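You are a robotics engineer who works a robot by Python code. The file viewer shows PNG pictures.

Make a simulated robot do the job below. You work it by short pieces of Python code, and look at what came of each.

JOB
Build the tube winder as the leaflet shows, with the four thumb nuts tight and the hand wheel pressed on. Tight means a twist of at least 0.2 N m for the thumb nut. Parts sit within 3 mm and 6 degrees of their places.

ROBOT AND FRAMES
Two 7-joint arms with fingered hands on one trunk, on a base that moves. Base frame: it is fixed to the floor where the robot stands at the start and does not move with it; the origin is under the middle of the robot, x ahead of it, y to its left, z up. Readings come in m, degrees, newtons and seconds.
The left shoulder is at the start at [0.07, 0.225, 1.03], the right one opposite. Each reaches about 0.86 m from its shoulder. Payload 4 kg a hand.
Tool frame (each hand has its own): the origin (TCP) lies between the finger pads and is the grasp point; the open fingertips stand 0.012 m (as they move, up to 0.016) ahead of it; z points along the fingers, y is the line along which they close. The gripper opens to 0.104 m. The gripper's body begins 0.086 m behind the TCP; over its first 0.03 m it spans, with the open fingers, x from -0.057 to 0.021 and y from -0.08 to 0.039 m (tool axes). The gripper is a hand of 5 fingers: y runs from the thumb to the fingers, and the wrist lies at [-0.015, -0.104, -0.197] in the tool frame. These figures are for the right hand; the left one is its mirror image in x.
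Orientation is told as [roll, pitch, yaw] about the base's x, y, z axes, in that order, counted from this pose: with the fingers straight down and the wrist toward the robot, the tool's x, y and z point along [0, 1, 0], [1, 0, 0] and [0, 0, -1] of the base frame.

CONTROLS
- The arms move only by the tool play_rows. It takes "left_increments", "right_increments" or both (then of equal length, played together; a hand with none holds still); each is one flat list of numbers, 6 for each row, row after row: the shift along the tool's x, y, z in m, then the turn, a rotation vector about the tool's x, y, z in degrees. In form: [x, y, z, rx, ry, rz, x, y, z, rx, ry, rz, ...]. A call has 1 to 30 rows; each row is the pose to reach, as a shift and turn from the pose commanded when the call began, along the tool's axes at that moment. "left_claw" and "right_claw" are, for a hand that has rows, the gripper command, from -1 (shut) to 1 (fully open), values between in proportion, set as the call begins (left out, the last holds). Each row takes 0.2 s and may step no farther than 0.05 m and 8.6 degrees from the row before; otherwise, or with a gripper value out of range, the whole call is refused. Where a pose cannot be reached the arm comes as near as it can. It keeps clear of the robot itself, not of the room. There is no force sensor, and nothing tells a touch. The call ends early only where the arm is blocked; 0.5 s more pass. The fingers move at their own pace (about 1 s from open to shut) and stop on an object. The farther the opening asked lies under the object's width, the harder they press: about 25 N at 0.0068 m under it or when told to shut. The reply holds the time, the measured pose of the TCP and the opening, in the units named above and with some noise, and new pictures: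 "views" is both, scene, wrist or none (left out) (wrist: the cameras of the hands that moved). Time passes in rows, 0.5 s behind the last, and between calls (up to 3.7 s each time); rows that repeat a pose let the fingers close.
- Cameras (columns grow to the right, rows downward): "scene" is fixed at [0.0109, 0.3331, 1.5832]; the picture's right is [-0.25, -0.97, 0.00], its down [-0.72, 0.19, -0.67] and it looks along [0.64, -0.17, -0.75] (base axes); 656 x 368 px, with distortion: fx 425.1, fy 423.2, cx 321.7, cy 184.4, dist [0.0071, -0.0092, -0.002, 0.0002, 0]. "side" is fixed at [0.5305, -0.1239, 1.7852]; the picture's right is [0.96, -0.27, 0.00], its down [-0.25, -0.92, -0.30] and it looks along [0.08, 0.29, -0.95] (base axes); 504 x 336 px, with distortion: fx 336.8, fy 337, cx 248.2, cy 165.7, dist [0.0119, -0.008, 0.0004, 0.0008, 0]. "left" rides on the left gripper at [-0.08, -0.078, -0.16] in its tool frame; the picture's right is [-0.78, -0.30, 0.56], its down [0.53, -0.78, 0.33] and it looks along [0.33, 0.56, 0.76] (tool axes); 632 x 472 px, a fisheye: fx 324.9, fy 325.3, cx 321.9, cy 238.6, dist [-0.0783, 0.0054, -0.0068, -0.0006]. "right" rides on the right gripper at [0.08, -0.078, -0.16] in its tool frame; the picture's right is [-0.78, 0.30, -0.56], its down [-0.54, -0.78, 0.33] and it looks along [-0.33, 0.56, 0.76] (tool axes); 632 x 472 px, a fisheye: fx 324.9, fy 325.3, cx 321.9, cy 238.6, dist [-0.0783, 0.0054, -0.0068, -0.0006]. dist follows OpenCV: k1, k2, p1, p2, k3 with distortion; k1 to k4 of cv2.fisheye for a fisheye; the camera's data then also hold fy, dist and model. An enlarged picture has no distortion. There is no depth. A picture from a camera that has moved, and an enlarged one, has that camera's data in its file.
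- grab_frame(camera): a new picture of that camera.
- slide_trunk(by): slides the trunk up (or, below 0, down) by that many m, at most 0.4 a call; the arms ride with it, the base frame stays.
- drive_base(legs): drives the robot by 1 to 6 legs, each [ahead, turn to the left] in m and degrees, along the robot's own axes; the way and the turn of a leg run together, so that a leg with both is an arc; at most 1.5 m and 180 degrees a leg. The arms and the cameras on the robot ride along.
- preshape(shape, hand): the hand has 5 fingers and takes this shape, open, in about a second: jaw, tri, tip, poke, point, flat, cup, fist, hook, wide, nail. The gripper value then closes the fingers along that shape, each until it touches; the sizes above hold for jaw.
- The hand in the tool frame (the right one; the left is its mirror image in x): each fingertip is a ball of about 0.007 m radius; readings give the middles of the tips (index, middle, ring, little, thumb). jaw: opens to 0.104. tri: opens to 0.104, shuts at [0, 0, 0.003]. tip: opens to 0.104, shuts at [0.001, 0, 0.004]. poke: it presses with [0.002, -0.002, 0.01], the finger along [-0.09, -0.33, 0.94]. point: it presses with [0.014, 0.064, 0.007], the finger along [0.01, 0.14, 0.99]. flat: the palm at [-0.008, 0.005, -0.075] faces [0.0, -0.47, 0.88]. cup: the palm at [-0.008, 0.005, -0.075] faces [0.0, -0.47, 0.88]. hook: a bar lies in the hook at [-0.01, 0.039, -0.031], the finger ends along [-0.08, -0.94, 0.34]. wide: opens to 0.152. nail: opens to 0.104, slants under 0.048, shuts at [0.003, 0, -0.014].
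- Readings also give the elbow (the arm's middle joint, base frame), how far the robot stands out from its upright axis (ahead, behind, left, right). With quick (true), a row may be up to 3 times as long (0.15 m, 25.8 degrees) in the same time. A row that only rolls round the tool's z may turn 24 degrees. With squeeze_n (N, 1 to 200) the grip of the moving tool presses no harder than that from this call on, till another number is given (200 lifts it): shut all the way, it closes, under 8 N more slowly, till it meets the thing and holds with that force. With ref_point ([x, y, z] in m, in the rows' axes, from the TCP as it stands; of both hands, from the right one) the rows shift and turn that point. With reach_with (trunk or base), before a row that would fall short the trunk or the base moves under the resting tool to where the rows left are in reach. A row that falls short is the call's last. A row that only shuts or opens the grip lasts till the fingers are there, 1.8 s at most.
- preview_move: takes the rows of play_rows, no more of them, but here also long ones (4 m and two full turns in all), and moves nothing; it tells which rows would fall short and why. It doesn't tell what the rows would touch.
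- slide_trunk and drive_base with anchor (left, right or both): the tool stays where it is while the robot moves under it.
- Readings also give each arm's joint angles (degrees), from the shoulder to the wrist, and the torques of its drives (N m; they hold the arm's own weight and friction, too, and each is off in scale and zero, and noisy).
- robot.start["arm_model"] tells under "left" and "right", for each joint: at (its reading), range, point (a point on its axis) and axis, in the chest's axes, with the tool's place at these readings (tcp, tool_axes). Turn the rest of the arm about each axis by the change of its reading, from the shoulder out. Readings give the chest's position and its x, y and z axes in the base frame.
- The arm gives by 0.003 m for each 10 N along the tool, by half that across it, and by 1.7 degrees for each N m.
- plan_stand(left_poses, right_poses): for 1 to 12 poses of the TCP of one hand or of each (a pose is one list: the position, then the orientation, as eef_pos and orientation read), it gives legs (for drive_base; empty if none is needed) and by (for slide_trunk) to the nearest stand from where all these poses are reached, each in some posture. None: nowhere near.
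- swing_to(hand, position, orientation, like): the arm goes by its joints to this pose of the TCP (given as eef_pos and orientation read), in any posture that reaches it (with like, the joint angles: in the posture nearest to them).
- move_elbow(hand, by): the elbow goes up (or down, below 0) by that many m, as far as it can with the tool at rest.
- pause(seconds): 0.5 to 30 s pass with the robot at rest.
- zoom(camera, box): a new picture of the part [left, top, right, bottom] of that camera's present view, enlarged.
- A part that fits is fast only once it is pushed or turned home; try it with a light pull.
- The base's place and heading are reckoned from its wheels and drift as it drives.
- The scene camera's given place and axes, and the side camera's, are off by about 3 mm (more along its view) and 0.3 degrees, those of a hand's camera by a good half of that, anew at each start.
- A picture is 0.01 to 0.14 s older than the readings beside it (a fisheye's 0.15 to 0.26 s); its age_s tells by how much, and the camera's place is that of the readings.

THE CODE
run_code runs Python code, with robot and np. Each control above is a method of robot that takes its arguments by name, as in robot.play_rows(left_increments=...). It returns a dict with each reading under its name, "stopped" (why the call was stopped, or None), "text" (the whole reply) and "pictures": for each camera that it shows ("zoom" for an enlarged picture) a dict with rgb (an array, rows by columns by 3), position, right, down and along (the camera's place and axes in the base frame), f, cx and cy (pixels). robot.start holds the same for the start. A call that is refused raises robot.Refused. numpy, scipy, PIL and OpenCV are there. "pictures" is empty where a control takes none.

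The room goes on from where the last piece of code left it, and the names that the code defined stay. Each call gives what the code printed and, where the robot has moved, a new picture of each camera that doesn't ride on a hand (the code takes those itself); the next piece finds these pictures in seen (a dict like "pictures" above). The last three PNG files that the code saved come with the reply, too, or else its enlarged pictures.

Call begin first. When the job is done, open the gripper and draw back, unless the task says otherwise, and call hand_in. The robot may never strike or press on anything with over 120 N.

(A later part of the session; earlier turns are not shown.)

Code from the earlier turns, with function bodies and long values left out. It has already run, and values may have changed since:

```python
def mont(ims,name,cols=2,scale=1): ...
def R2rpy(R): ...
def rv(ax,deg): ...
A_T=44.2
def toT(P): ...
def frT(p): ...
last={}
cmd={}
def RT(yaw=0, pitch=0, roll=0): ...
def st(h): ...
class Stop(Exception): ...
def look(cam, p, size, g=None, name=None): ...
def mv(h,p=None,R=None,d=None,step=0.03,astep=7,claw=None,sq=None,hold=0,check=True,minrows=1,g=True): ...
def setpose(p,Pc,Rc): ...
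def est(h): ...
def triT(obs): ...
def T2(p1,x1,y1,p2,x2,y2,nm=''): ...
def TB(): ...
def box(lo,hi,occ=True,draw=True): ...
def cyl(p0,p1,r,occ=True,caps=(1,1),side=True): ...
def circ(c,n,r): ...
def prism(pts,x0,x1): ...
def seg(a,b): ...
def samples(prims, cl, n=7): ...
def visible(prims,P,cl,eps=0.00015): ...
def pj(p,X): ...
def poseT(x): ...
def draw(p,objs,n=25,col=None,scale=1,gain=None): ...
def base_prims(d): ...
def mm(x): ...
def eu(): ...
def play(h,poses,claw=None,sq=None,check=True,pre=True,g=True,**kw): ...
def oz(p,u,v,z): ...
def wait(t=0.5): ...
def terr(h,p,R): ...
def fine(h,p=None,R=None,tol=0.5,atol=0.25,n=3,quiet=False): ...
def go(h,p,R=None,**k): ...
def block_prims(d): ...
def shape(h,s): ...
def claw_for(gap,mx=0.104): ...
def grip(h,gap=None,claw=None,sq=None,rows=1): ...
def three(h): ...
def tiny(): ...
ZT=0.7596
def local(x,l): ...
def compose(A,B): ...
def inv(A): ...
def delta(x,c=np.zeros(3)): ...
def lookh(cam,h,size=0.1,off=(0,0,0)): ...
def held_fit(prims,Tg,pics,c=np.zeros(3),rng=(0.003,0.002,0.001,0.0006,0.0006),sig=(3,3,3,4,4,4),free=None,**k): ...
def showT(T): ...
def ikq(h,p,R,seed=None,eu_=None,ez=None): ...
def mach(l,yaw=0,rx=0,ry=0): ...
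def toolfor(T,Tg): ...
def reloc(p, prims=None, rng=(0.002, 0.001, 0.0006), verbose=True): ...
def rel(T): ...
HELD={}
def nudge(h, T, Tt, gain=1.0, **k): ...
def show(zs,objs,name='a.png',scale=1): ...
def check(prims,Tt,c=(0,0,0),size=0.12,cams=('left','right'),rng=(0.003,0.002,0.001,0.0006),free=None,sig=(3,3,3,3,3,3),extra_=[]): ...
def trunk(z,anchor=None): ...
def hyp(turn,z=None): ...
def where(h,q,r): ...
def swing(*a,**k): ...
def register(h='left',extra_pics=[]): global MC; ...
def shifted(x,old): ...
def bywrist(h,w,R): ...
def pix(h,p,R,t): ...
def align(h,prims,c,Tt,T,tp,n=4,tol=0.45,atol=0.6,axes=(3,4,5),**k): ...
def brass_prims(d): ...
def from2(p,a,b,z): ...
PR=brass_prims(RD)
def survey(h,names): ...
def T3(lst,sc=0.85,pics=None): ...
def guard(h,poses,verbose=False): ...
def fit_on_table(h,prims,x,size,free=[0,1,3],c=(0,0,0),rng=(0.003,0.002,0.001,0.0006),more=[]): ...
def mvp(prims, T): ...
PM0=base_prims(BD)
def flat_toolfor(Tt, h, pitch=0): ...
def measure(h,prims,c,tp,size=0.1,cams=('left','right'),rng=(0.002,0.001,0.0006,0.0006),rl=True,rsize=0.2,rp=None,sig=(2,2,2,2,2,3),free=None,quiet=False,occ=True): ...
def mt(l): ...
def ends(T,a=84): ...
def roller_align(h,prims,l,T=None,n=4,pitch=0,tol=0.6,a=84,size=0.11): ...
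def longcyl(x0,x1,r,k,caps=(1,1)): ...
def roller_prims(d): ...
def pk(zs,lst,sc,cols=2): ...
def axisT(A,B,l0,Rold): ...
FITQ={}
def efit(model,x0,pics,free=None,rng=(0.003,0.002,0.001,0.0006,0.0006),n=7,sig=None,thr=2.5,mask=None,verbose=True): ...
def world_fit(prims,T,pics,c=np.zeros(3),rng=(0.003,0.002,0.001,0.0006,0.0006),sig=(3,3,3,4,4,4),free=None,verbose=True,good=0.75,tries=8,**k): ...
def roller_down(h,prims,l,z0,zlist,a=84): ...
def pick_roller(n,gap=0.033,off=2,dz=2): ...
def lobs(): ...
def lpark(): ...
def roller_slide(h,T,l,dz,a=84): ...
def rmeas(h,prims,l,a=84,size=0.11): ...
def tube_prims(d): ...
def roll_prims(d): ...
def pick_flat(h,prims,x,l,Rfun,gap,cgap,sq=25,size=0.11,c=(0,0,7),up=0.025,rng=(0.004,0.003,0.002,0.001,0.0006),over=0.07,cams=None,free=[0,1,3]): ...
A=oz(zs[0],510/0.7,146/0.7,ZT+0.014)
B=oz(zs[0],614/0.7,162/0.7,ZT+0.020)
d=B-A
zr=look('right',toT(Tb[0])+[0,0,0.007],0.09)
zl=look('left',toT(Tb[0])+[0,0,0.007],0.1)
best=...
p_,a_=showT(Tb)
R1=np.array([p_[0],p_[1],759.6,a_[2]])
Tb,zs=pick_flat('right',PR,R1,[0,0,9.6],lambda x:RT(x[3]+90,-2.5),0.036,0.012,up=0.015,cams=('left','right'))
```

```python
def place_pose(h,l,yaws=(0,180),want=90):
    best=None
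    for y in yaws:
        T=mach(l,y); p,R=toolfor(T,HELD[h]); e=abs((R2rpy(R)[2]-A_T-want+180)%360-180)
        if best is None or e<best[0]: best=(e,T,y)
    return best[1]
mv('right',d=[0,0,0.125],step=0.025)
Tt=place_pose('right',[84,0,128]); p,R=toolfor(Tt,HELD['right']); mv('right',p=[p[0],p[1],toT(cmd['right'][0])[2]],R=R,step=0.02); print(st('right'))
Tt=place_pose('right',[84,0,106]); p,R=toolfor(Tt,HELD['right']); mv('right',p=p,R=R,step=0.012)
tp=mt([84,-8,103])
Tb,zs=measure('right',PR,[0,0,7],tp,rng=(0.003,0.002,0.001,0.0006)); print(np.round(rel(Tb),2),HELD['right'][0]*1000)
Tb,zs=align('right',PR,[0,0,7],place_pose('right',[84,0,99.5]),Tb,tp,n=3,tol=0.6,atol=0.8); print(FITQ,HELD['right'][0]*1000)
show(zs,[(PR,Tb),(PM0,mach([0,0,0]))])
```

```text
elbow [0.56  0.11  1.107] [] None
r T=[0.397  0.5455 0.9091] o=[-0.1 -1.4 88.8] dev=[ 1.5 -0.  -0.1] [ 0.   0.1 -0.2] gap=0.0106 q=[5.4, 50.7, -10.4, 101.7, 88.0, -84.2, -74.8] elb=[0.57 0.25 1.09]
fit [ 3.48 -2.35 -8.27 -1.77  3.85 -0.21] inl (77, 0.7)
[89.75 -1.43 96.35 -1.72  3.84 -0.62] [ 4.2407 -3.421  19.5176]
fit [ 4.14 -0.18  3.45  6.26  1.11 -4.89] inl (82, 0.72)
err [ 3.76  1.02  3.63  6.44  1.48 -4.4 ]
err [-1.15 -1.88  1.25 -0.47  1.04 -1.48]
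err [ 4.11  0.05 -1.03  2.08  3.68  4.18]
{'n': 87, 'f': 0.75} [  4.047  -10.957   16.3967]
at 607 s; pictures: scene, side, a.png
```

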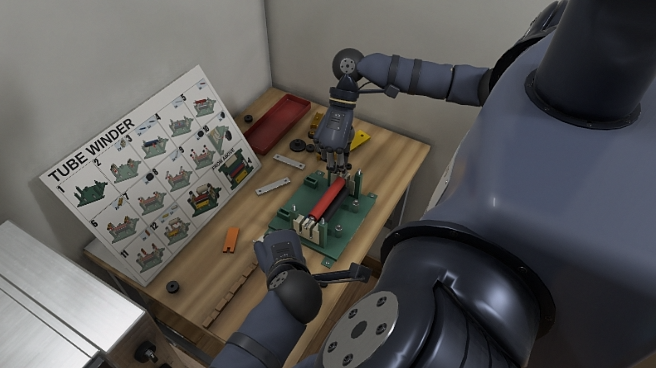

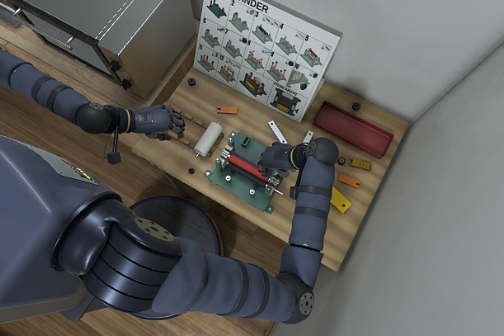

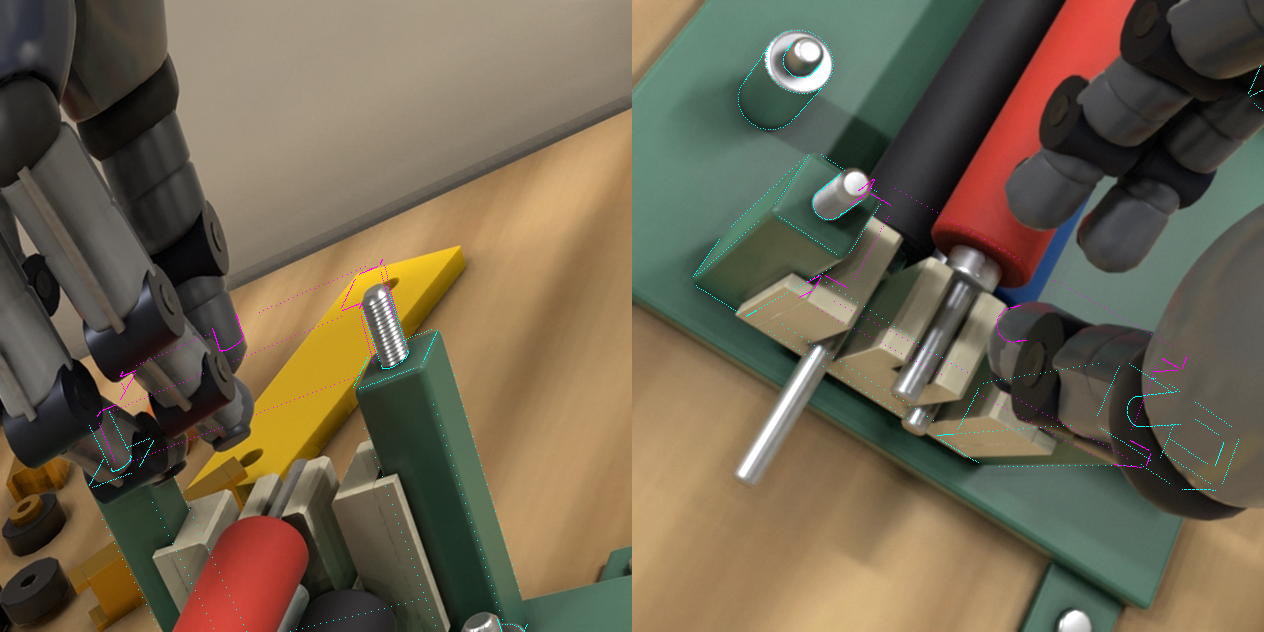

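```python
mv('right',d=[0,0,0.07],step=0.02); mv('right',p=[0.40,0.60,0.94],R=RT(20)); wait()
z1=look('right',[0.50,0.64,0.765],0.28); z2=look('side',[0.50,0.64,0.765],0.4); z3=look('scene',[0.50,0.64,0.765],0.4)
mv('right',p=[0.50,0.66,0.93],R=RT(10)); wait(); z4=look('right',[0.50,0.64,0.765],0.28); print(st('right'))
mont([z4,z3],'a.png')
```

```text
r T=[0.4992 0.6584 0.9293] o=[ 0.3 -0.2  9.9] dev=[-0.8 -1.6 -0.7] [ 0.1  0.3 -0.1] gap=0.0106 q=[4.3, 44.0, 2.4, 101.1, 48.8, -66.8, -5.4] elb=[0.54 0.25 1.07]
at 618 s; pictures: scene, side, a.png
```

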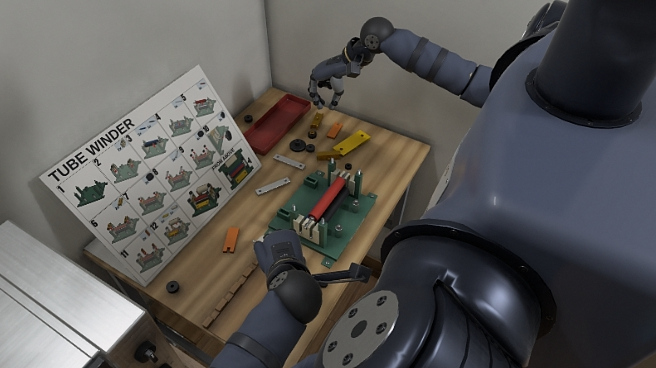

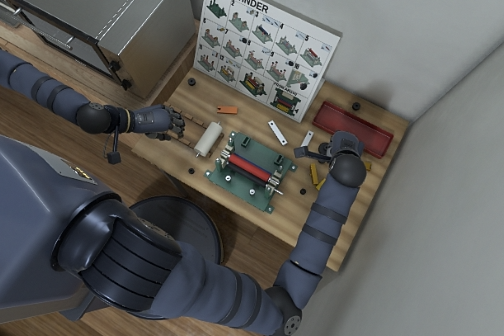

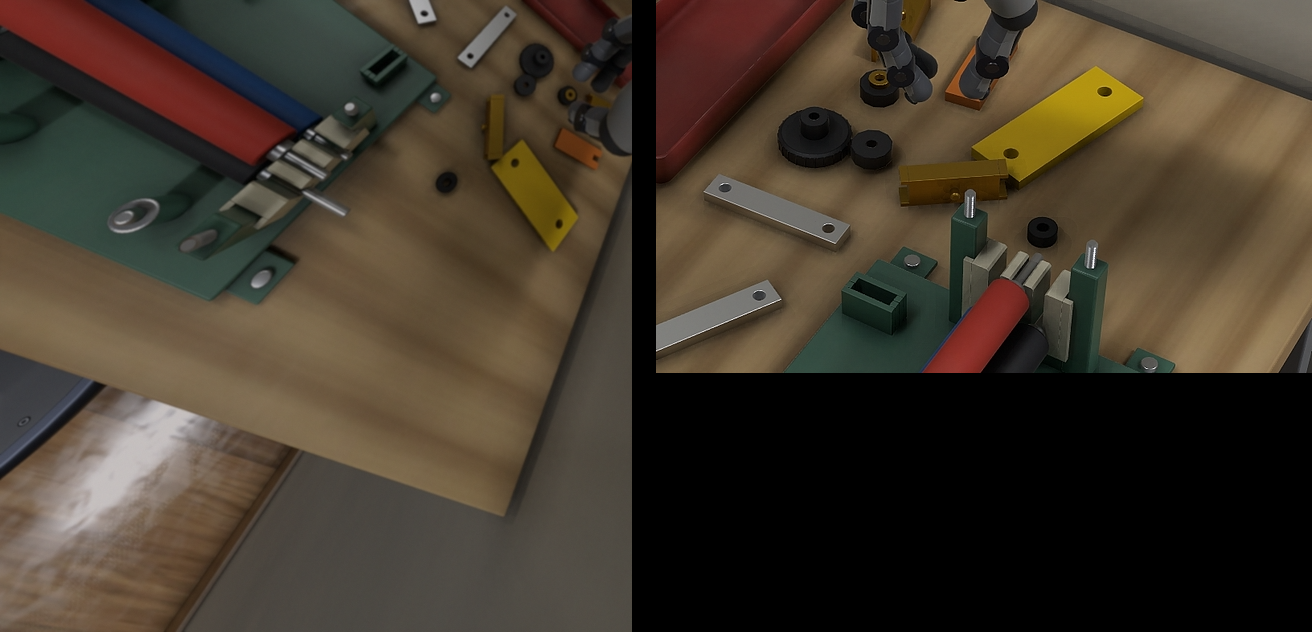

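```python
mv('right',p=[0.56,0.76,0.90],R=RT(15)); wait(); print(st('right'))
z1=look('right',[0.505,0.665,0.765],0.13); z2=look('right',[0.53,0.73,0.765],0.13)
mv('right',p=[0.50,0.66,0.88],R=RT(-15)); wait(); print(st('right'))
z3=look('right',[0.505,0.665,0.765],0.13); z4=look('right',[0.53,0.73,0.765],0.13)
mont([z1,z2,z3,z4],'a.png')
```

```text
r T=[0.5605 0.7613 0.8993] o=[ 0.2 -0.1 14.9] dev=[ 0.5  1.3 -0.7] [ 0.   0.2 -0.1] gap=0.0105 q=[30.5, 39.2, -8.0, 62.8, 56.2, -61.7, -31.4] elb=[0.53 0.36 1.09]
r T=[0.5016 0.6604 0.8794] o=[  0.1   0.1 -15.3] dev=[ 1.6  0.4 -0.6] [-0.1  0.1 -0.3] gap=0.0105 q=[2.7, 34.6, 0.3, 100.6, 22.7, -66.8, 21.1] elb=[0.5  0.25 1.03]
at 627 s; pictures: scene, side, a.png
```

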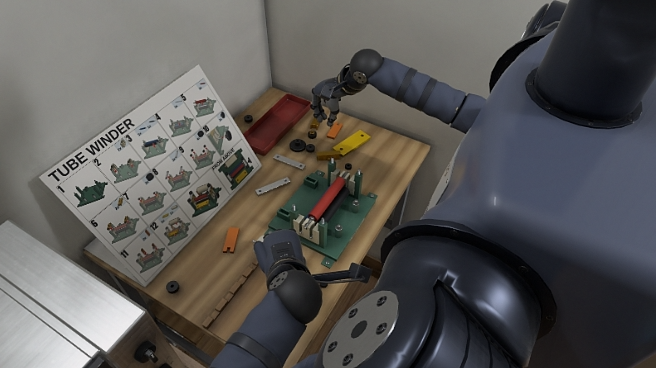

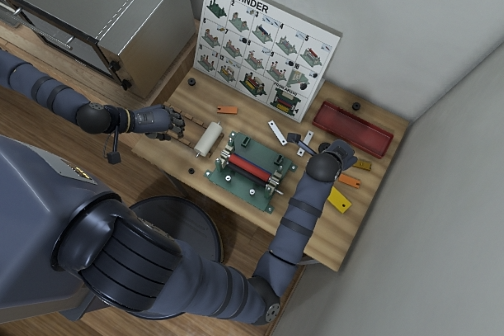

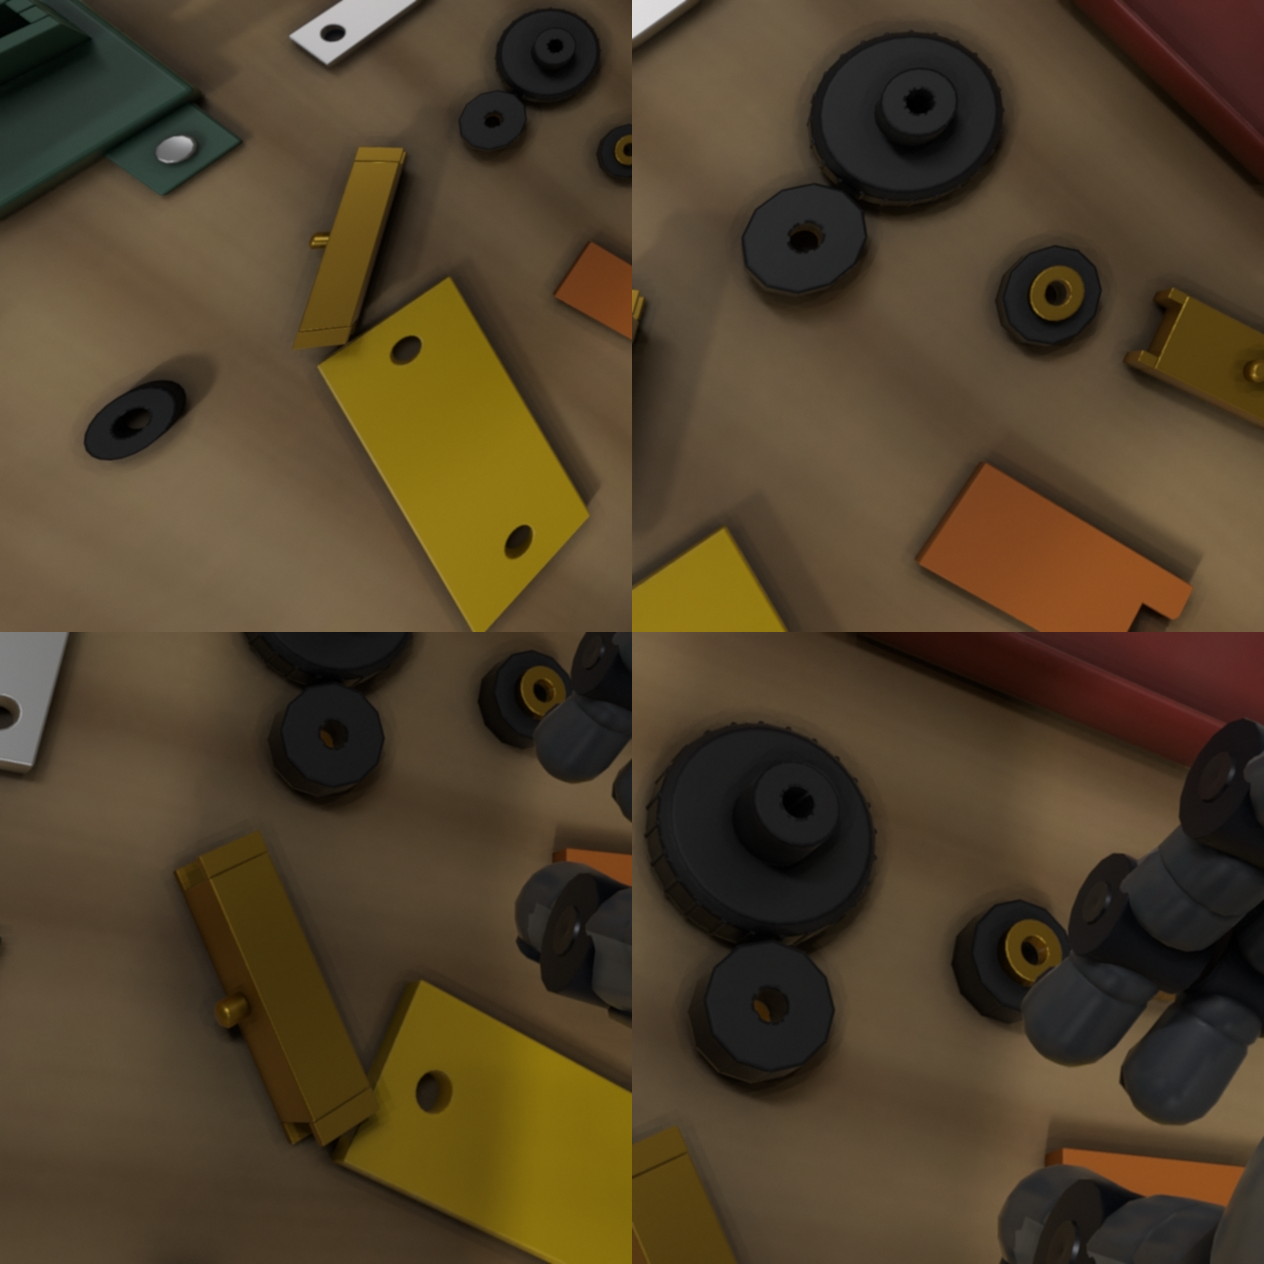

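```python
cs=[oz(z3,x,y,ZT+0.021) for x,y in[(200,857),(260,832),(378,1110),(322,1145)]]; print(cs)
ey=(cs[0]+cs[1]-cs[2]-cs[3]); ey/=np.linalg.norm(ey); ez=np.array([-ey[1],ey[0],0]); ex=np.cross(ey,ez); org=(cs[1]+cs[2])/2-[0,0,0.0105]
Tside=(frT(org),TB()@np.array([ex,ey,ez]).T); Tside=world_fit(PR,Tside,[z1,z3],sig=(2,2,2,1,1,2)); print(showT(Tside),ex,ey,ez)
def nut_prims(d):
    r,h0,h1,rc,rh=np.array(d)/1000
    return [cyl([0,0,h0],[0,0,h1],r),cyl([0,0,0],[0,0,h0],rc),circ([0,0,h1],[0,0,1],rh),circ([0,0,0],[0,0,-1],rh)]
n1=T2(z2,806,237,z4,770,1004); n2=T2(z2,1057,292,z4,1034,952); wh=T2(z2,920,101,z4,798,801)
ND=np.array([12.7,4,(n1[2]-ZT)*1000,6.5,3.2]); print(ND)
def flipT(x,H): P,R=poseT(mm(x)); return P+R@np.array([0,0,H/1000]),R@rv([1,0,0],180)
N1=np.r_[n1[:2]*1000,759.6,0]; N2=np.r_[n2[:2]*1000,759.6,0]
x=efit(lambda x,p:(nut_prims(x[4:]),flipT(x[:4],x[6])),np.r_[N2,ND],[z2,z4,z3],free=[0,1,4,5,6,7,8],rng=(0.0015,0.001,0.0006)); N2=x[:4]; ND=x[4:]
x=efit(lambda x,p:(nut_prims(x[4:]),poseT(mm(x[:4]))),np.r_[N1,ND],[z2,z4,z3],free=[0,1,4,5,6,8],rng=(0.0015,0.001,0.0006)); N1=x[:4]
def wheel_prims(d):
    r,h,rh,hh,rb=np.array(d)/1000
    return [cyl([0,0,0],[0,0,h],r),cyl([0,0,h],[0,0,hh],rh),circ([0,0,hh],[0,0,1],rb)]
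x=efit(lambda x,p:(wheel_prims(x[4:]),poseT(mm(x[:4]))),np.r_[wh[:2]*1000,759.6,0,21.5,10,8,(wh[2]-ZT)*1000,3],[z2,z4],free=[0,1,4,5,6,7,8],rng=(0.002,0.0015,0.001,0.0006)); WH=x[:4]; WD=x[4:]
ob=[(PR,Tside),(nut_prims(ND),flipT(N2,ND[2])),(nut_prims(ND),poseT(mm(N1))),(wheel_prims(WD),poseT(mm(WH)))]
show([z3,z4],ob)
```

```text
[array([0.4628, 0.6645, 0.7806]), array([0.4741, 0.6725, 0.7806]), array([0.5119, 0.6201, 0.7806]), array([0.5008, 0.6123, 0.7806])]
fit [-0.02  0.39 -0.28  0.47  0.03 -0.24] inl (176, 0.84)
(array([493. , 646.8, 770.1]), array([ 83.  , -89.76, -46.59])) [0. 0. 1.] [-0.5869  0.8097  0.    ] [-0.8097 -0.5869  0.    ]
 [0.4885 0.7008 0.7729] [0.6, 0.6]
 [0.5435 0.7281 0.7734] [0.2, 0.2]
 [0.4825 0.7385 0.7836] [0.6, 0.6]
[12.7  4.  13.3  6.5  3.2]
fit [543.56 728.91 759.6    0.    12.83   3.64  13.27   7.03   3.12] n 278 inl 0.78
fit [488.23 700.77 759.6    0.    12.69   4.87  14.61   7.03   3.41] n 172 inl 0.83
fit [482.63 738.65 759.6    0.    20.84  11.34   8.65  23.09   3.17] n 190 inl 0.7
at 627 s; pictures: a.png
```

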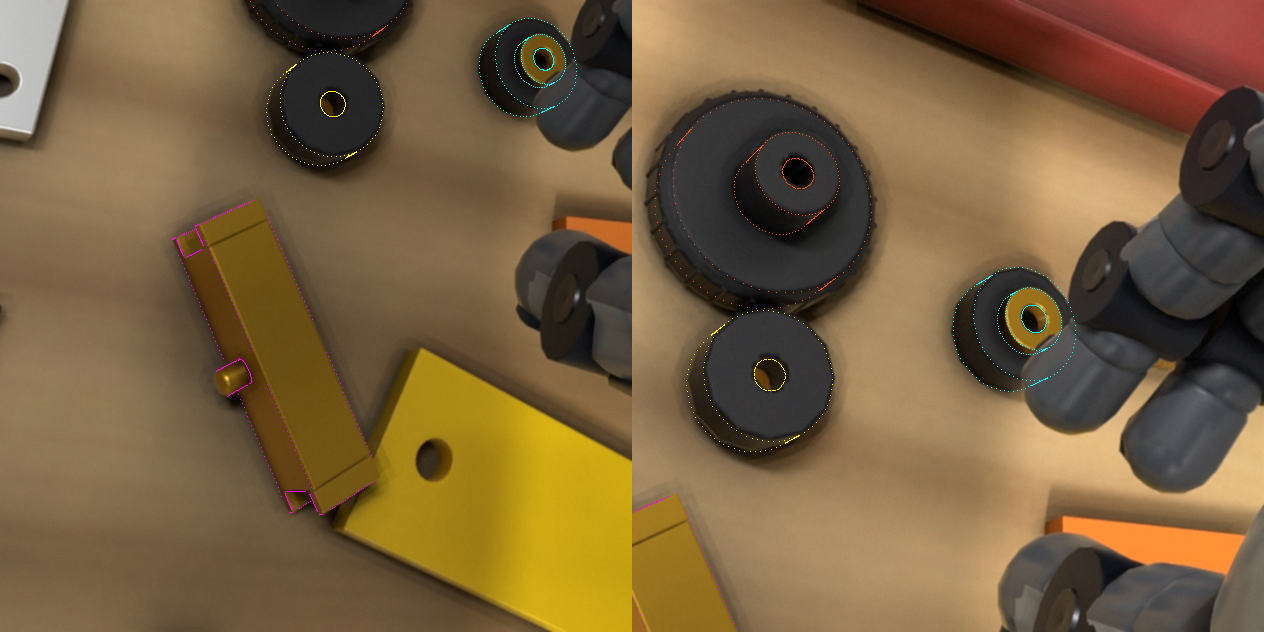

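```python
ND=np.array([12.8,4,14,7,3.2]); PN=nut_prims(ND); PW=wheel_prims(WD)
cb=toT(Tside[0]+Tside[1]@np.array([0,0,0.007])); print(cb)
def ikz(h,p,R,z,**k):
    global last
    sv=last; last=dict(last); c=list(last['chest position']); c[2]=z; last['chest position']=c
    try: return ikq(h,p,R,**k)
    finally: last=sv
for z in(1.30,1.22,1.15):
    ikz('right',cb+[0,0,0.01],RT(126),z,seed=[30,30,-10,70,100,-70,-120],eu_=0.48)
    ikz('right',cb+[0,0,0.01],RT(-54),z,eu_=0.48)
    ikz('right',[0.53,0.52,0.78],RT(0,-42),z,eu_=0.48)
```

```text
[0.4874 0.6426 0.7701]
ik [  55.   25.  -51.    8.   82.  -94. -153.] err 0.1 elbow [0.44 0.47 1.13]
ik [  7.  31. -19.  89.  -4. -74.  75.] err 0.0 elbow [0.48 0.27 1.02]
ik [-33.  31.   6.  82.   9.  28.  22.] err 0.0 elbow [0.48 0.08 1.05]
ik [  41.   32.  -19.   46.   62. -112. -134.] err 0.0 elbow [0.49 0.42 1.02]
ik [  6.  31. -12. 102.  -2. -86.  67.] err 0.0 elbow [0.48 0.27 0.94]
ik [-42.  30.  17. 101.  -2.  17.  36.] err 0.0 elbow [0.48 0.04 1.  ]
ik [  46.   43.  -35.   57.   83. -112. -122.] err 0.0 elbow [0.53 0.41 0.99]
ik [ 10.  30.  -7. 110.  -1. -97.  60.] err 0.0 elbow [0.48 0.29 0.87]
ik [-48.  31.  25. 114. -27.  10.  65.] err 0.0 elbow [0.49 0.02 0.95]
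at 627 s; pictures: none, as the robot has not moved
```

```python
eyv=toT(Tside[1][:,1]); ezv=toT(Tside[1][:,2]); yaw=np.degrees(np.arctan2(ezv[0],-ezv[1])); print(yaw)
pg=cb+eyv*0.0095; pg[2]=ZT+0.018; Rg=RT(yaw)
grip('right',0.030)
mv('right',p=pg+[0,0,0.10],R=Rg); go('right',pg+[0,0,0.025],Rg); mv('right',p=pg,step=0.005); wait(); a=look('right',pg,0.1); print(st('right'))
grip('right',0.005,sq=25,rows=3); print(st('right'))
mv('right',d=[0,0,0.006],step=0.003)
HELD['right']=compose(inv(a['tool']),Tside)
def creep(h,prims,c,n=4,dt=2,cams=None,size=0.09):
    for i in range(n):
        P,R=compose(cmd[h],HELD[h]); T,zs=measure(h,prims,c,toT(P+R@(np.array(c)/1000)),size=size,cams=cams or (h,),rl=False,quiet=True,sig=(2,2,2,3,3,3))
        print(last['time'],np.round((HELD[h][0]+HELD[h][1]@(np.array(c)/1000))*1000,2),showT(T)[1],FITQ,last[h+'_finger_gap'])
        if i<n-1: wait(dt)
    return T,zs
Tb,zs=creep('right',PR,[0,0,7]); print(last['right_fingertips'])
mont([a,draw(zs[0],[(PR,Tb)])],'a.png',scale=0.7)
```

```text
-53.5911520049256
gap 0.0281 [[0.0099, 0.0213, 0.0039], [-0.0082, 0.0226, 0.0037], [-0.0248, -0.008, -0.0566], [-0.0364, -0.0089, -0.0621], [0.0, -0.0228, 0.0036]]
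fine r [0.4817 0.6503 0.8026] [-0.7  0.6 -0.3] [-0.37 -0.13 -0.19]
r T=[0.4834 0.6483 0.7772] o=[ -0.3   0.1 -53.8] dev=[ 1.7 -2.  -0.4] [-0.3 -0.1 -0.2] gap=0.0285 q=[5.0, 16.1, -3.1, 87.3, -15.0, -71.3, 59.3] elb=[0.41 0.27 0.98]
gap 0.0107 [[0.008, 0.0122, 0.0042], [-0.0089, 0.0119, 0.0043], [-0.0254, -0.0059, -0.0635], [-0.0361, -0.0075, -0.0685], [0.0004, -0.0121, 0.0026]]
r T=[0.4834 0.6482 0.7768] o=[ -0.3   0.1 -53.8] dev=[ 1.6 -2.  -0.8] [-0.3 -0.1 -0.2] gap=0.0107 q=[5.0, 16.1, -3.1, 87.2, -15.0, -71.3, 59.3] elb=[0.41 0.27 0.98]
639.5 [-8.31  0.55  6.84] [ 64.   -86.12 -26.78] {'n': 70, 'f': 1.0} 0.0096
642.0 [-9.71  0.33  6.45] [ 35.6  -88.52   1.12] {'n': 67, 'f': 0.93} 0.0096
644.5 [-10.79   0.43   6.55] [ 43.22 -88.72  -6.59] {'n': 78, 'f': 0.95} 0.0096
647.0 [-10.67   0.42   7.09] [ 71.24 -88.43 -33.8 ] {'n': 83, 'f': 0.93} 0.0095
[[0.0095, 0.0114, 0.0033], [-0.0079, 0.0115, 0.0039], [-0.0252, -0.0038, -0.0662], [-0.0365, -0.0053, -0.0715], [-0.0013, -0.012, 0.0029]]
at 647 s; pictures: scene, side, a.png
```

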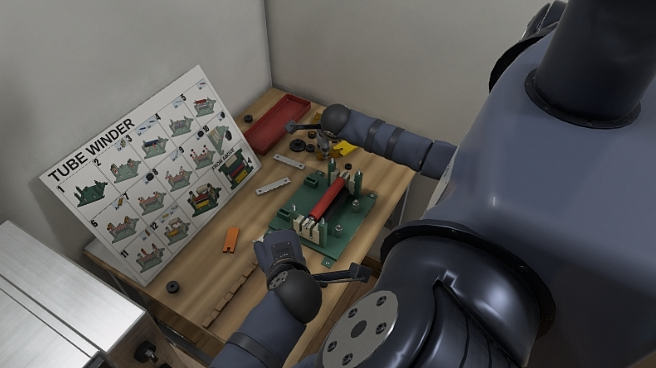

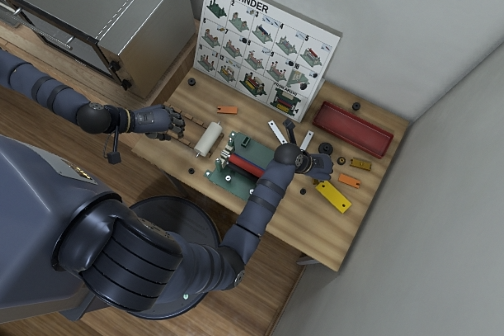

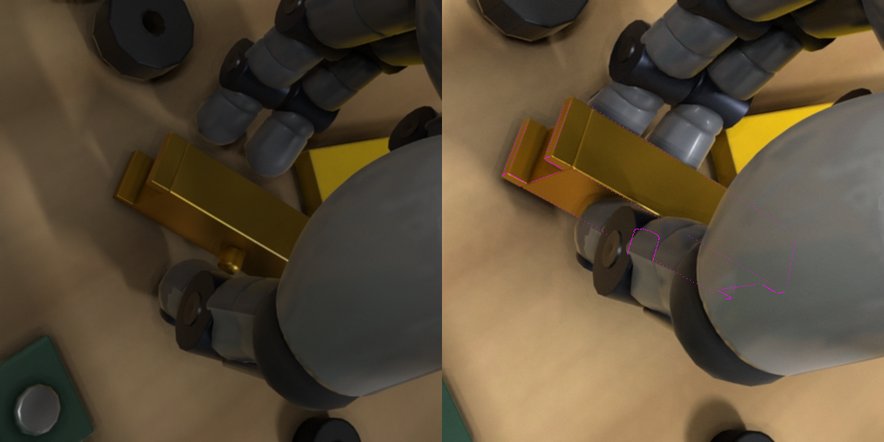

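```python
mv('right',d=[0,0,0.02],step=0.008)
mv('right',p=[0.52,0.52,toT(cmd['right'][0])[2]],R=RT(-5),step=0.012,astep=4); print(st('right'))
mv('right',R=RT(-5,40),astep=4); print(st('right'))
Tb,zs=creep('right',PR,[0,0,7],n=1,cams=('left','right'))
def lowest(T):
    c=np.array([[a*.0105,b*.0326,z] for a in(-1,1) for b in(-1,1) for z in(0,.014)]); return np.sort((T[0]+c@T[1].T)[:,2])[:2]-ZT
print(lowest(Tb),toT(Tb[1][:,2]))
show(zs,[(PR,Tb)],scale=0.7)
```

```text
r T=[0.5216 0.5193 0.8024] o=[-0.4  0.  -5.3] dev=[ 1.6 -0.7 -1.2] [-0.  -0.4 -0.3] gap=0.0096 q=[-30.3, 48.7, 3.2, 106.9, 29.8, -38.7, 23.6] elb=[0.56 0.12 1.1 ]
elbow [0.55  0.153 1.081] [] None
r T=[0.5199 0.519  0.8028] o=[-0.3 40.  -5.3] dev=[-0.1 -1.  -0.8] [-0.  -0.2 -0.1] gap=0.0096 q=[5.9, 46.2, -13.4, 86.0, 46.9, -86.4, 10.1] elb=[0.55 0.26 1.07]
656.7 [-9.57 -0.24  5.28] [  3.11 -50.67  82.06] {'n': 211, 'f': 0.93} 0.0096
[0.0256 0.0279] [-0.0531 -0.7725  0.6328]
at 657 s; pictures: scene, side, a.png
```

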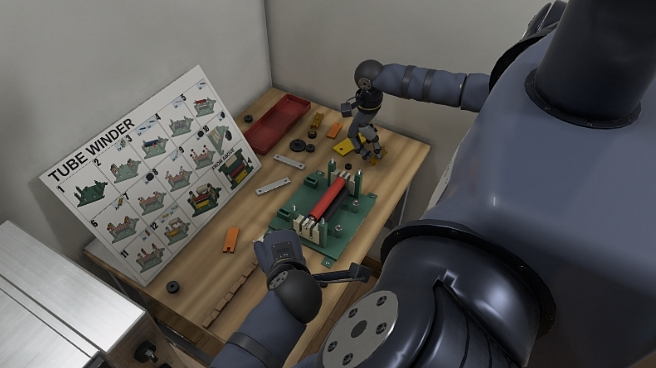

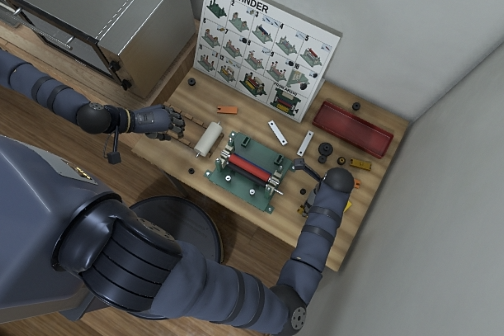

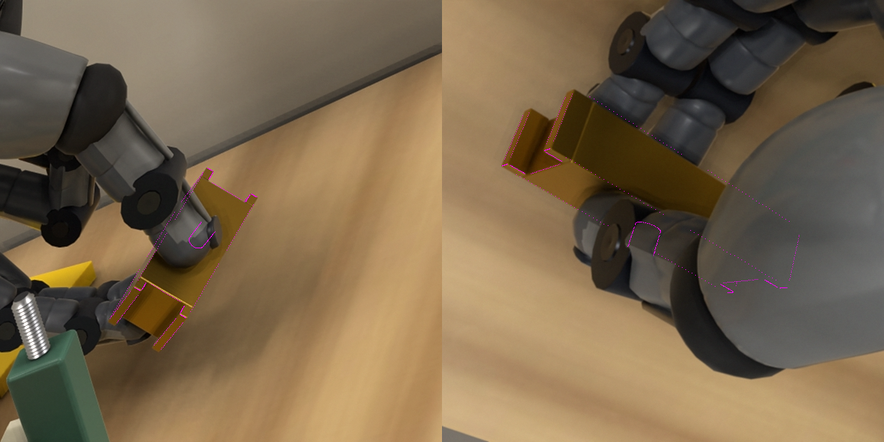

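```python
mv('right',d=[0,0,-0.0225],step=0.004); print(st('right'))
mv('right',d=[0,0.001,0.002],claw=claw_for(0.024),hold=3); print(st('right'))
mv('right',d=[0.002,0.024,0.003],step=0.004); mv('right',d=[0,0.015,0.05],step=0.01); mv('right',p=[0.52,0.56,0.86],R=RT(0,0)); wait()
zr=look('right',[0.525,0.52,0.765],0.12); zl=look('left',[0.525,0.52,0.765],0.12)
mont([zr,zl],'a.png',scale=0.7)
```

```text
r T=[0.5202 0.5202 0.7809] o=[-0.3 40.2 -5.3] dev=[ 0.2  0.2 -0.2] [-0.2 -0.2 -0.1] gap=0.0096 q=[6.5, 44.4, -14.7, 82.1, 45.5, -83.6, 8.5] elb=[0.54 0.26 1.06]
r T=[0.5192 0.5216 0.7836] o=[-0.3 40.  -5.3] dev=[-0.8  0.6  0.5] [-0.  -0.2 -0.1] gap=0.0246 q=[6.6, 44.5, -14.6, 82.5, 45.6, -84.0, 8.8] elb=[0.54 0.26 1.06]
at 667 s; pictures: scene, side, a.png
```

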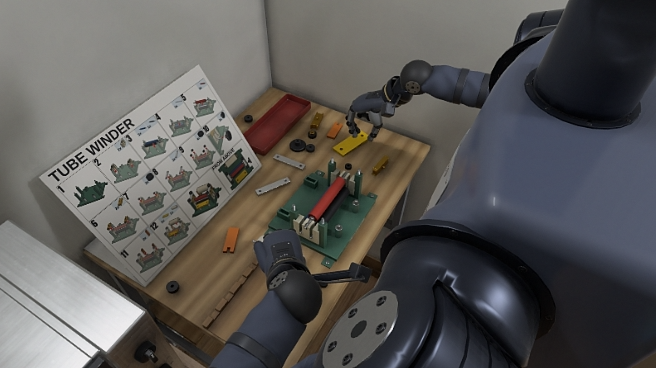

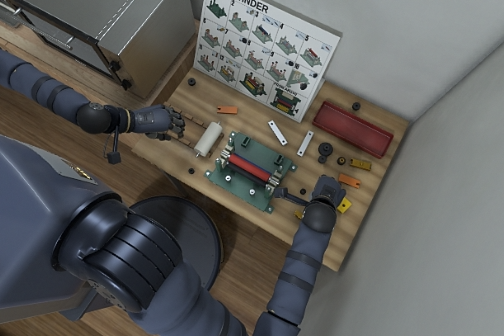

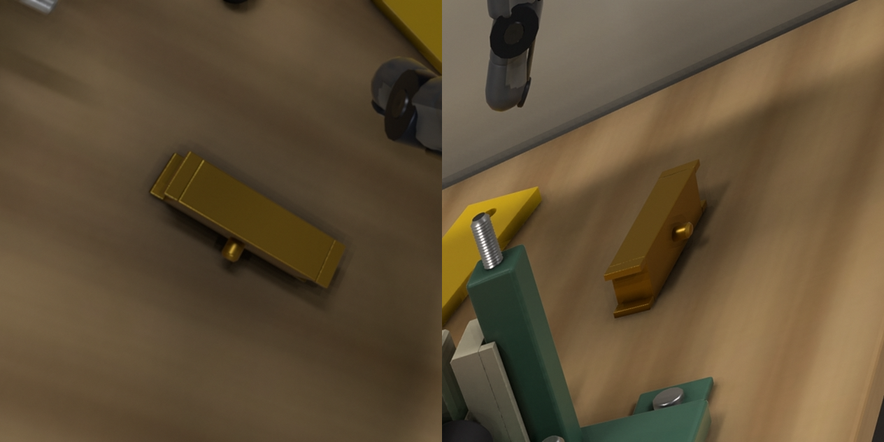

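```python
def side_from(z,pts,sc):
    cs=[oz(z,x/sc,y/sc,ZT+0.021) for x,y in pts]
    ey=(cs[0]+cs[1]-cs[2]-cs[3]); ey/=np.linalg.norm(ey); ez=np.array([-ey[1],ey[0],0]); ex=np.cross(ey,ez); org=(cs[1]+cs[2])/2-[0,0,0.0105]
    return (frT(org),TB()@np.array([ex,ey,ez]).T)
Tside=side_from(zr,[(166,197),(190,153),(347,243),(329,288)],0.7); Tside=world_fit(PR,Tside,[zr,zl],sig=(2,2,2,1,1,2))
eyv=toT(Tside[1][:,1]); ezv=toT(Tside[1][:,2]); yaw=np.degrees(np.arctan2(ezv[0],-ezv[1])); piv=toT(Tside[0])*[1,1,0]+[0,0,ZT]+eyv*0.011; print(piv,yaw)
grip('right',0.08); th=np.array(last['right_fingertips'][4]); Rg=RT(yaw)
def tcp_for_ball(b): return b-toT(Rg@th)
def ballat(a,b): return piv-ezv*a/1000+[0,0,b/1000]
mv('right',p=tcp_for_ball(ballat(-27,50)),R=Rg); go('right',tcp_for_ball(ballat(-25,16)),Rg,step=0.008)
ps=[(frT(tcp_for_ball(ballat(a,b))),Rg) for a,b in[(-22,16),(-19.5,17),(-17,19),(-14,21),(-11,22.5),(-8,23.7),(-5,24.6),(-2,25.2),(1,25.6),(4,25.8)]]
play('right',ps); wait(); z1=look('left',piv,0.12)
mv('right',d=[0,0,0.06],step=0.01); wait()
zr=look('right',piv+[0,0.01,0.005],0.12)
mont([z1,zr],'a.png',scale=0.7)
```

```text
fit [ 0.34  0.33  0.14 -0.94  0.04 -0.14] inl (242, 0.87)
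[0.5158 0.5127 0.7596] -6.1560118439146185
gap 0.0791 [[0.0087, 0.0476, 0.0046], [-0.0094, 0.0465, 0.0045], [-0.0252, -0.0073, -0.0556], [-0.0358, -0.0075, -0.0607], [0.0003, -0.0484, 0.003]]
fine r [0.5186 0.5359 0.7786] [ 0.6 -0.9 -0. ] [-0.07  0.25 -0.02]
at 680 s; pictures: scene, side, a.png
```

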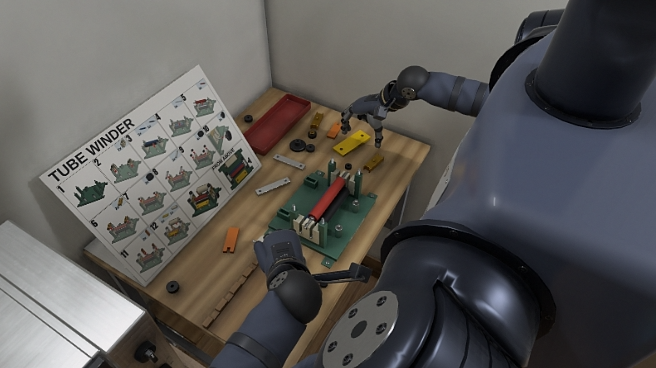

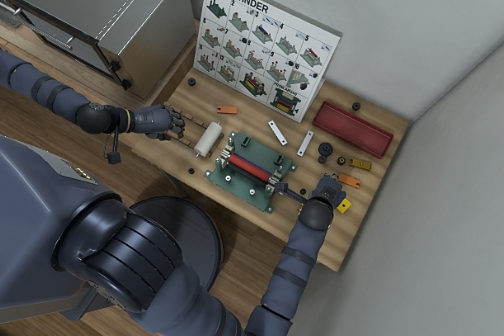

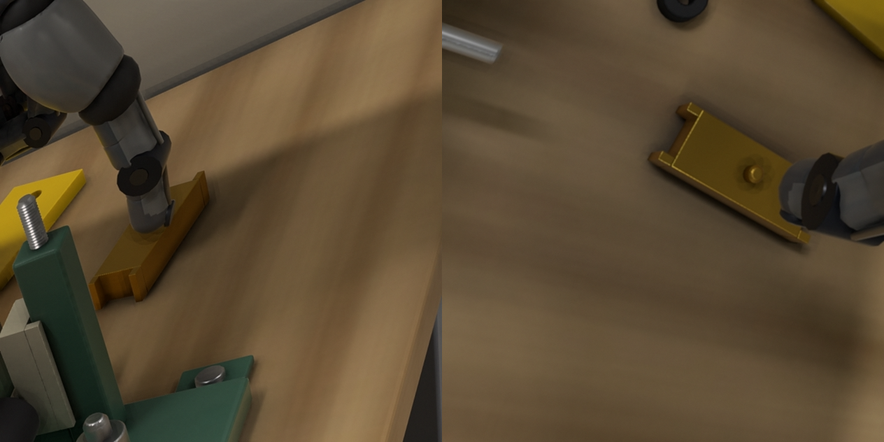

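```python
A=oz(zr,687/0.7,140/0.7,ZT+0.014); B=oz(zr,753/0.7,174/0.7,ZT+0.019); d=B-A
R1=np.array([B[0]*1000,B[1]*1000,759.6,np.degrees(np.arctan2(-d[0],d[1]))]); R1=efit(lambda x,p:(PR,poseT(mm(x))),R1,[zr],free=[0,1,3],rng=(0.004,0.003,0.002,0.001,0.0006))
Tb,zs=pick_flat('right',PR,R1,[0,0,12.6],lambda x:RT(x[3]+90,-3),0.034,0.010,up=0.004,cams=('left','right')); print(last['right_fingertips'])
Tb,zs=creep('right',PR,[0,0,7],n=4,dt=3,cams=('left','right'))
show(zs,[(PR,Tb)],scale=0.7)
```

```text
fit [ 529.15  524.72  759.6  -100.8 ] n 144 inl 0.9
gap 0.0343 [[0.0088, 0.0236, 0.0033], [-0.0088, 0.0245, 0.0045], [-0.0252, -0.0073, -0.0556], [-0.0361, -0.0091, -0.0609], [-0.0005, -0.0251, 0.0023]]
fit [ 528.66  524.35  759.6  -100.84] n 131 inl 0.97
fine r [0.5287 0.5244 0.7882] [ 0.1  0.2 -0.7] [ 0.07  0.07 -0.22]
[1.1 0.1 1.9]
gap 0.0183 [[0.0089, 0.0165, 0.0035], [-0.0099, 0.016, 0.0022], [-0.0248, -0.0062, -0.0635], [-0.0366, -0.0062, -0.0691], [-0.0001, -0.0153, 0.0027]]
fit [-0.76  0.73  2.44 -0.38 -0.16  0.86] inl (201, 0.83)
(array([530.2, 525.1, 762.6]), array([  -0.41,   -0.13, -100.06])) [ 0.3312 -0.1692 12.0748] 0.0177 r T=[0.5308 0.5247 0.7744] o=[  0.2  -3.  -11.2] dev=[ 2.1  0.4 -1.8] [ 0.   0.2 -0.3] gap=0.0177 q=[-27.0, 33.6, 9.7, 101.5, 26.8, -38.5, 12.8] elb=[0.5  0.11 1.05]
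[[0.0089, 0.015, 0.0033], [-0.0099, 0.016, 0.0022], [-0.0247, -0.0053, -0.0654], [-0.0371, -0.0061, -0.0702], [-0.0016, -0.0151, 0.0019]]
692.3 [0.32 0.18 5.11] [  -0.8    -0.14 -100.01] {'n': 223, 'f': 0.89} 0.0177
695.8 [0.29 0.19 5.17] [  -0.63    0.02 -100.79] {'n': 232, 'f': 0.92} 0.0178
699.3 [0.34 0.18 5.15] [  -0.44    0.24 -100.5 ] {'n': 223, 'f': 0.91} 0.018
702.8 [ 0.61 -0.01  4.96] [   0.23    0.86 -100.09] {'n': 215, 'f': 0.86} 0.018
at 703 s; pictures: scene, side, a.png
```

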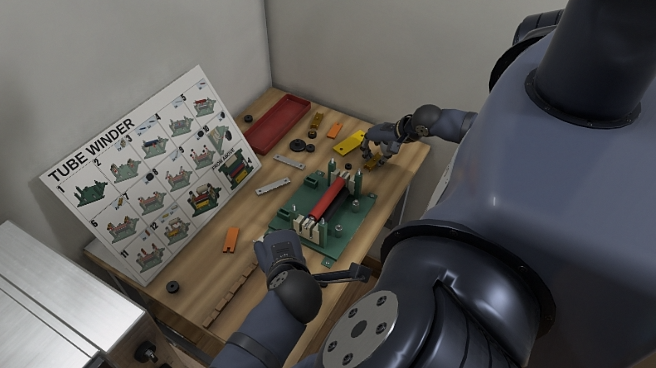

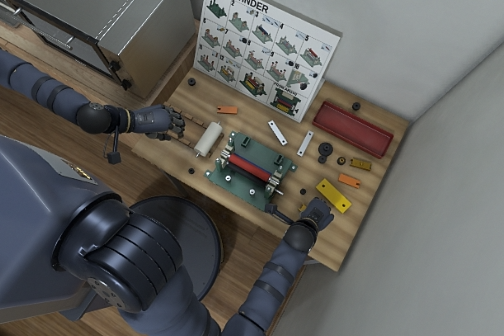

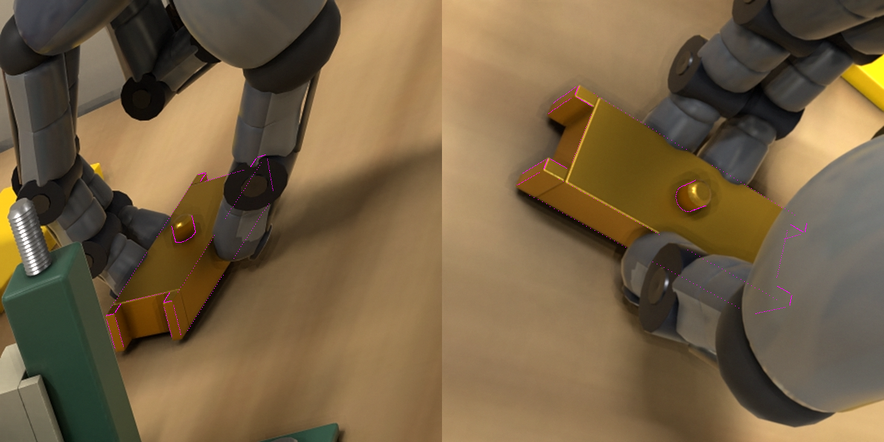

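```python
def holding(h,g0,tol=0.002):
    g=last[h+'_finger_gap']
    if g<g0-tol: print('GAP',g,g0); raise Stop('lost?')
mv('right',d=[0.01,0,0.004]); mv('right',R=RT(-80,-3),astep=5); print(st('right'))
Tb,zs=creep('right',PR,[0,0,7],n=1)
holding('right',0.018)
mv('right',d=[0,0,0.06],step=0.012); holding('right',0.018); Tb,zs=creep('right',PR,[0,0,7],n=1)
assert HELD['right'][0][2]<0.0132
mv('right',d=[0,0,0.065],step=0.012); holding('right',0.018)
Tt=place_pose('right',[84,0,124],want=-90); p,R=toolfor(Tt,HELD['right']); mv('right',p=[p[0],p[1],toT(cmd['right'][0])[2]],R=R,step=0.012,astep=4); print(st('right')); holding('right',0.018)
Tt=place_pose('right',[84,0,106],want=-90); p,R=toolfor(Tt,HELD['right']); mv('right',p=p,R=R,step=0.008)
tp=mt([84,0,103])
Tb,zs=measure('right',PR,[0,0,7],tp,rng=(0.003,0.002,0.001,0.0006)); print(np.round(rel(Tb),2),HELD['right'][0]*1000,last['right_finger_gap'])
show(zs,[(PR,Tb),(PM0,mach([0,0,0]))])
```

```text
r T=[0.5405 0.5234 0.7792] o=[ -0.1  -3.  -80. ] dev=[ 1.9 -0.9 -1. ] [-0.1 -0.  -0. ] gap=0.018 q=[-10.3, 13.4, 7.5, 100.6, -24.3, -81.3, 76.3] elb=[0.39 0.18 0.98]
707.6 [0.36 0.24 5.63] [   1.04    0.76 -169.35] {'n': 105, 'f': 0.97} 0.018
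709.4 [0.13 0.58 6.18] [   1.24    1.05 -169.49] {'n': 100, 'f': 0.96} 0.018
r T=[0.3961 0.5433 0.9046] o=[  0.8  -2.  -90.1] dev=[ 1.5 -0.3 -0.6] [-0.4 -0.   0.4] gap=0.0181 q=[0.7, 2.1, -8.2, 117.5, -41.4, -115.6, 77.9] elb=[0.32 0.24 0.97]
fit [ 0.35 -0.37 -1.2  -1.1  -0.77 -1.05] inl (151, 0.76)
[ 85.86  -0.01 105.3   -0.61  -0.85 178.8 ] [ 0.4662 -0.1495 14.3619] 0.0181
at 716 s; pictures: scene, side, a.png
```

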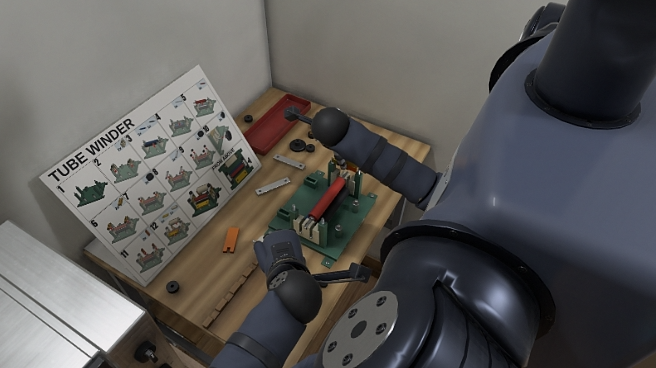

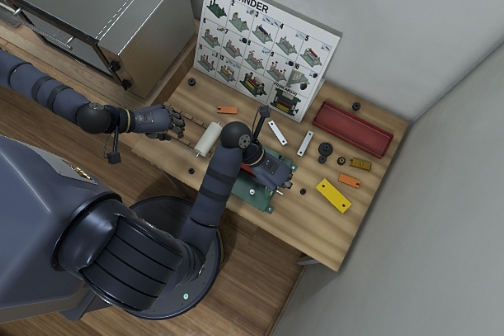

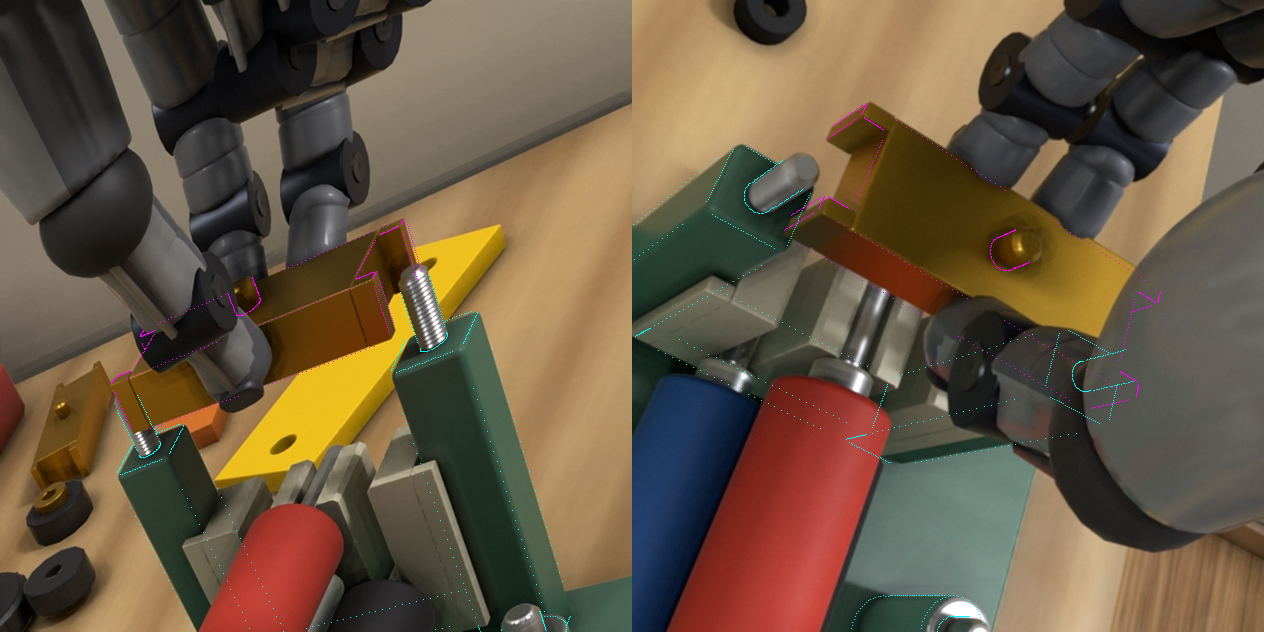

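```python
def aerr(T,Tt):
    e=rel(T)-rel(Tt); e[3:]=(e[3:]+180)%360-180; return e
Tt=place_pose('right',[84,0,98.5],want=-90)
Tb,zs=align('right',PR,[0,0,7],Tt,Tb,tp,n=2,tol=0.7,atol=1.2); print(HELD['right'][0]*1000,FITQ,last['right_finger_gap'])
e=aerr(Tb,Tt)
mv('right',d=[-e[0]*0.0005,-e[1]*0.0005,-0.008],step=0.002)
Tb,zs=measure('right',PR,[0,0,7],tp,rng=(0.003,0.002,0.001,0.0006)); print(np.round(rel(Tb),2),HELD['right'][0]*1000,last['right_finger_gap'])
show(zs,[(PR,Tb),(PM0,mach([0,0,0]))],scale=0.8)
```

```text
err [ 0.38 -0.01  2.03 -0.39  0.56  0.42]
[ 0.5455 -0.1183 14.2007] {'n': 159, 'f': 0.78} 0.0181
fit [-0.18  0.19  0.66 -4.49  0.9   0.38] inl (162, 0.77)
[  83.48    0.79   93.24   -4.99    1.5  -179.27] [ 0.9019  0.2007 13.5305] 0.0182
at 719 s; pictures: scene, side, a.png
```

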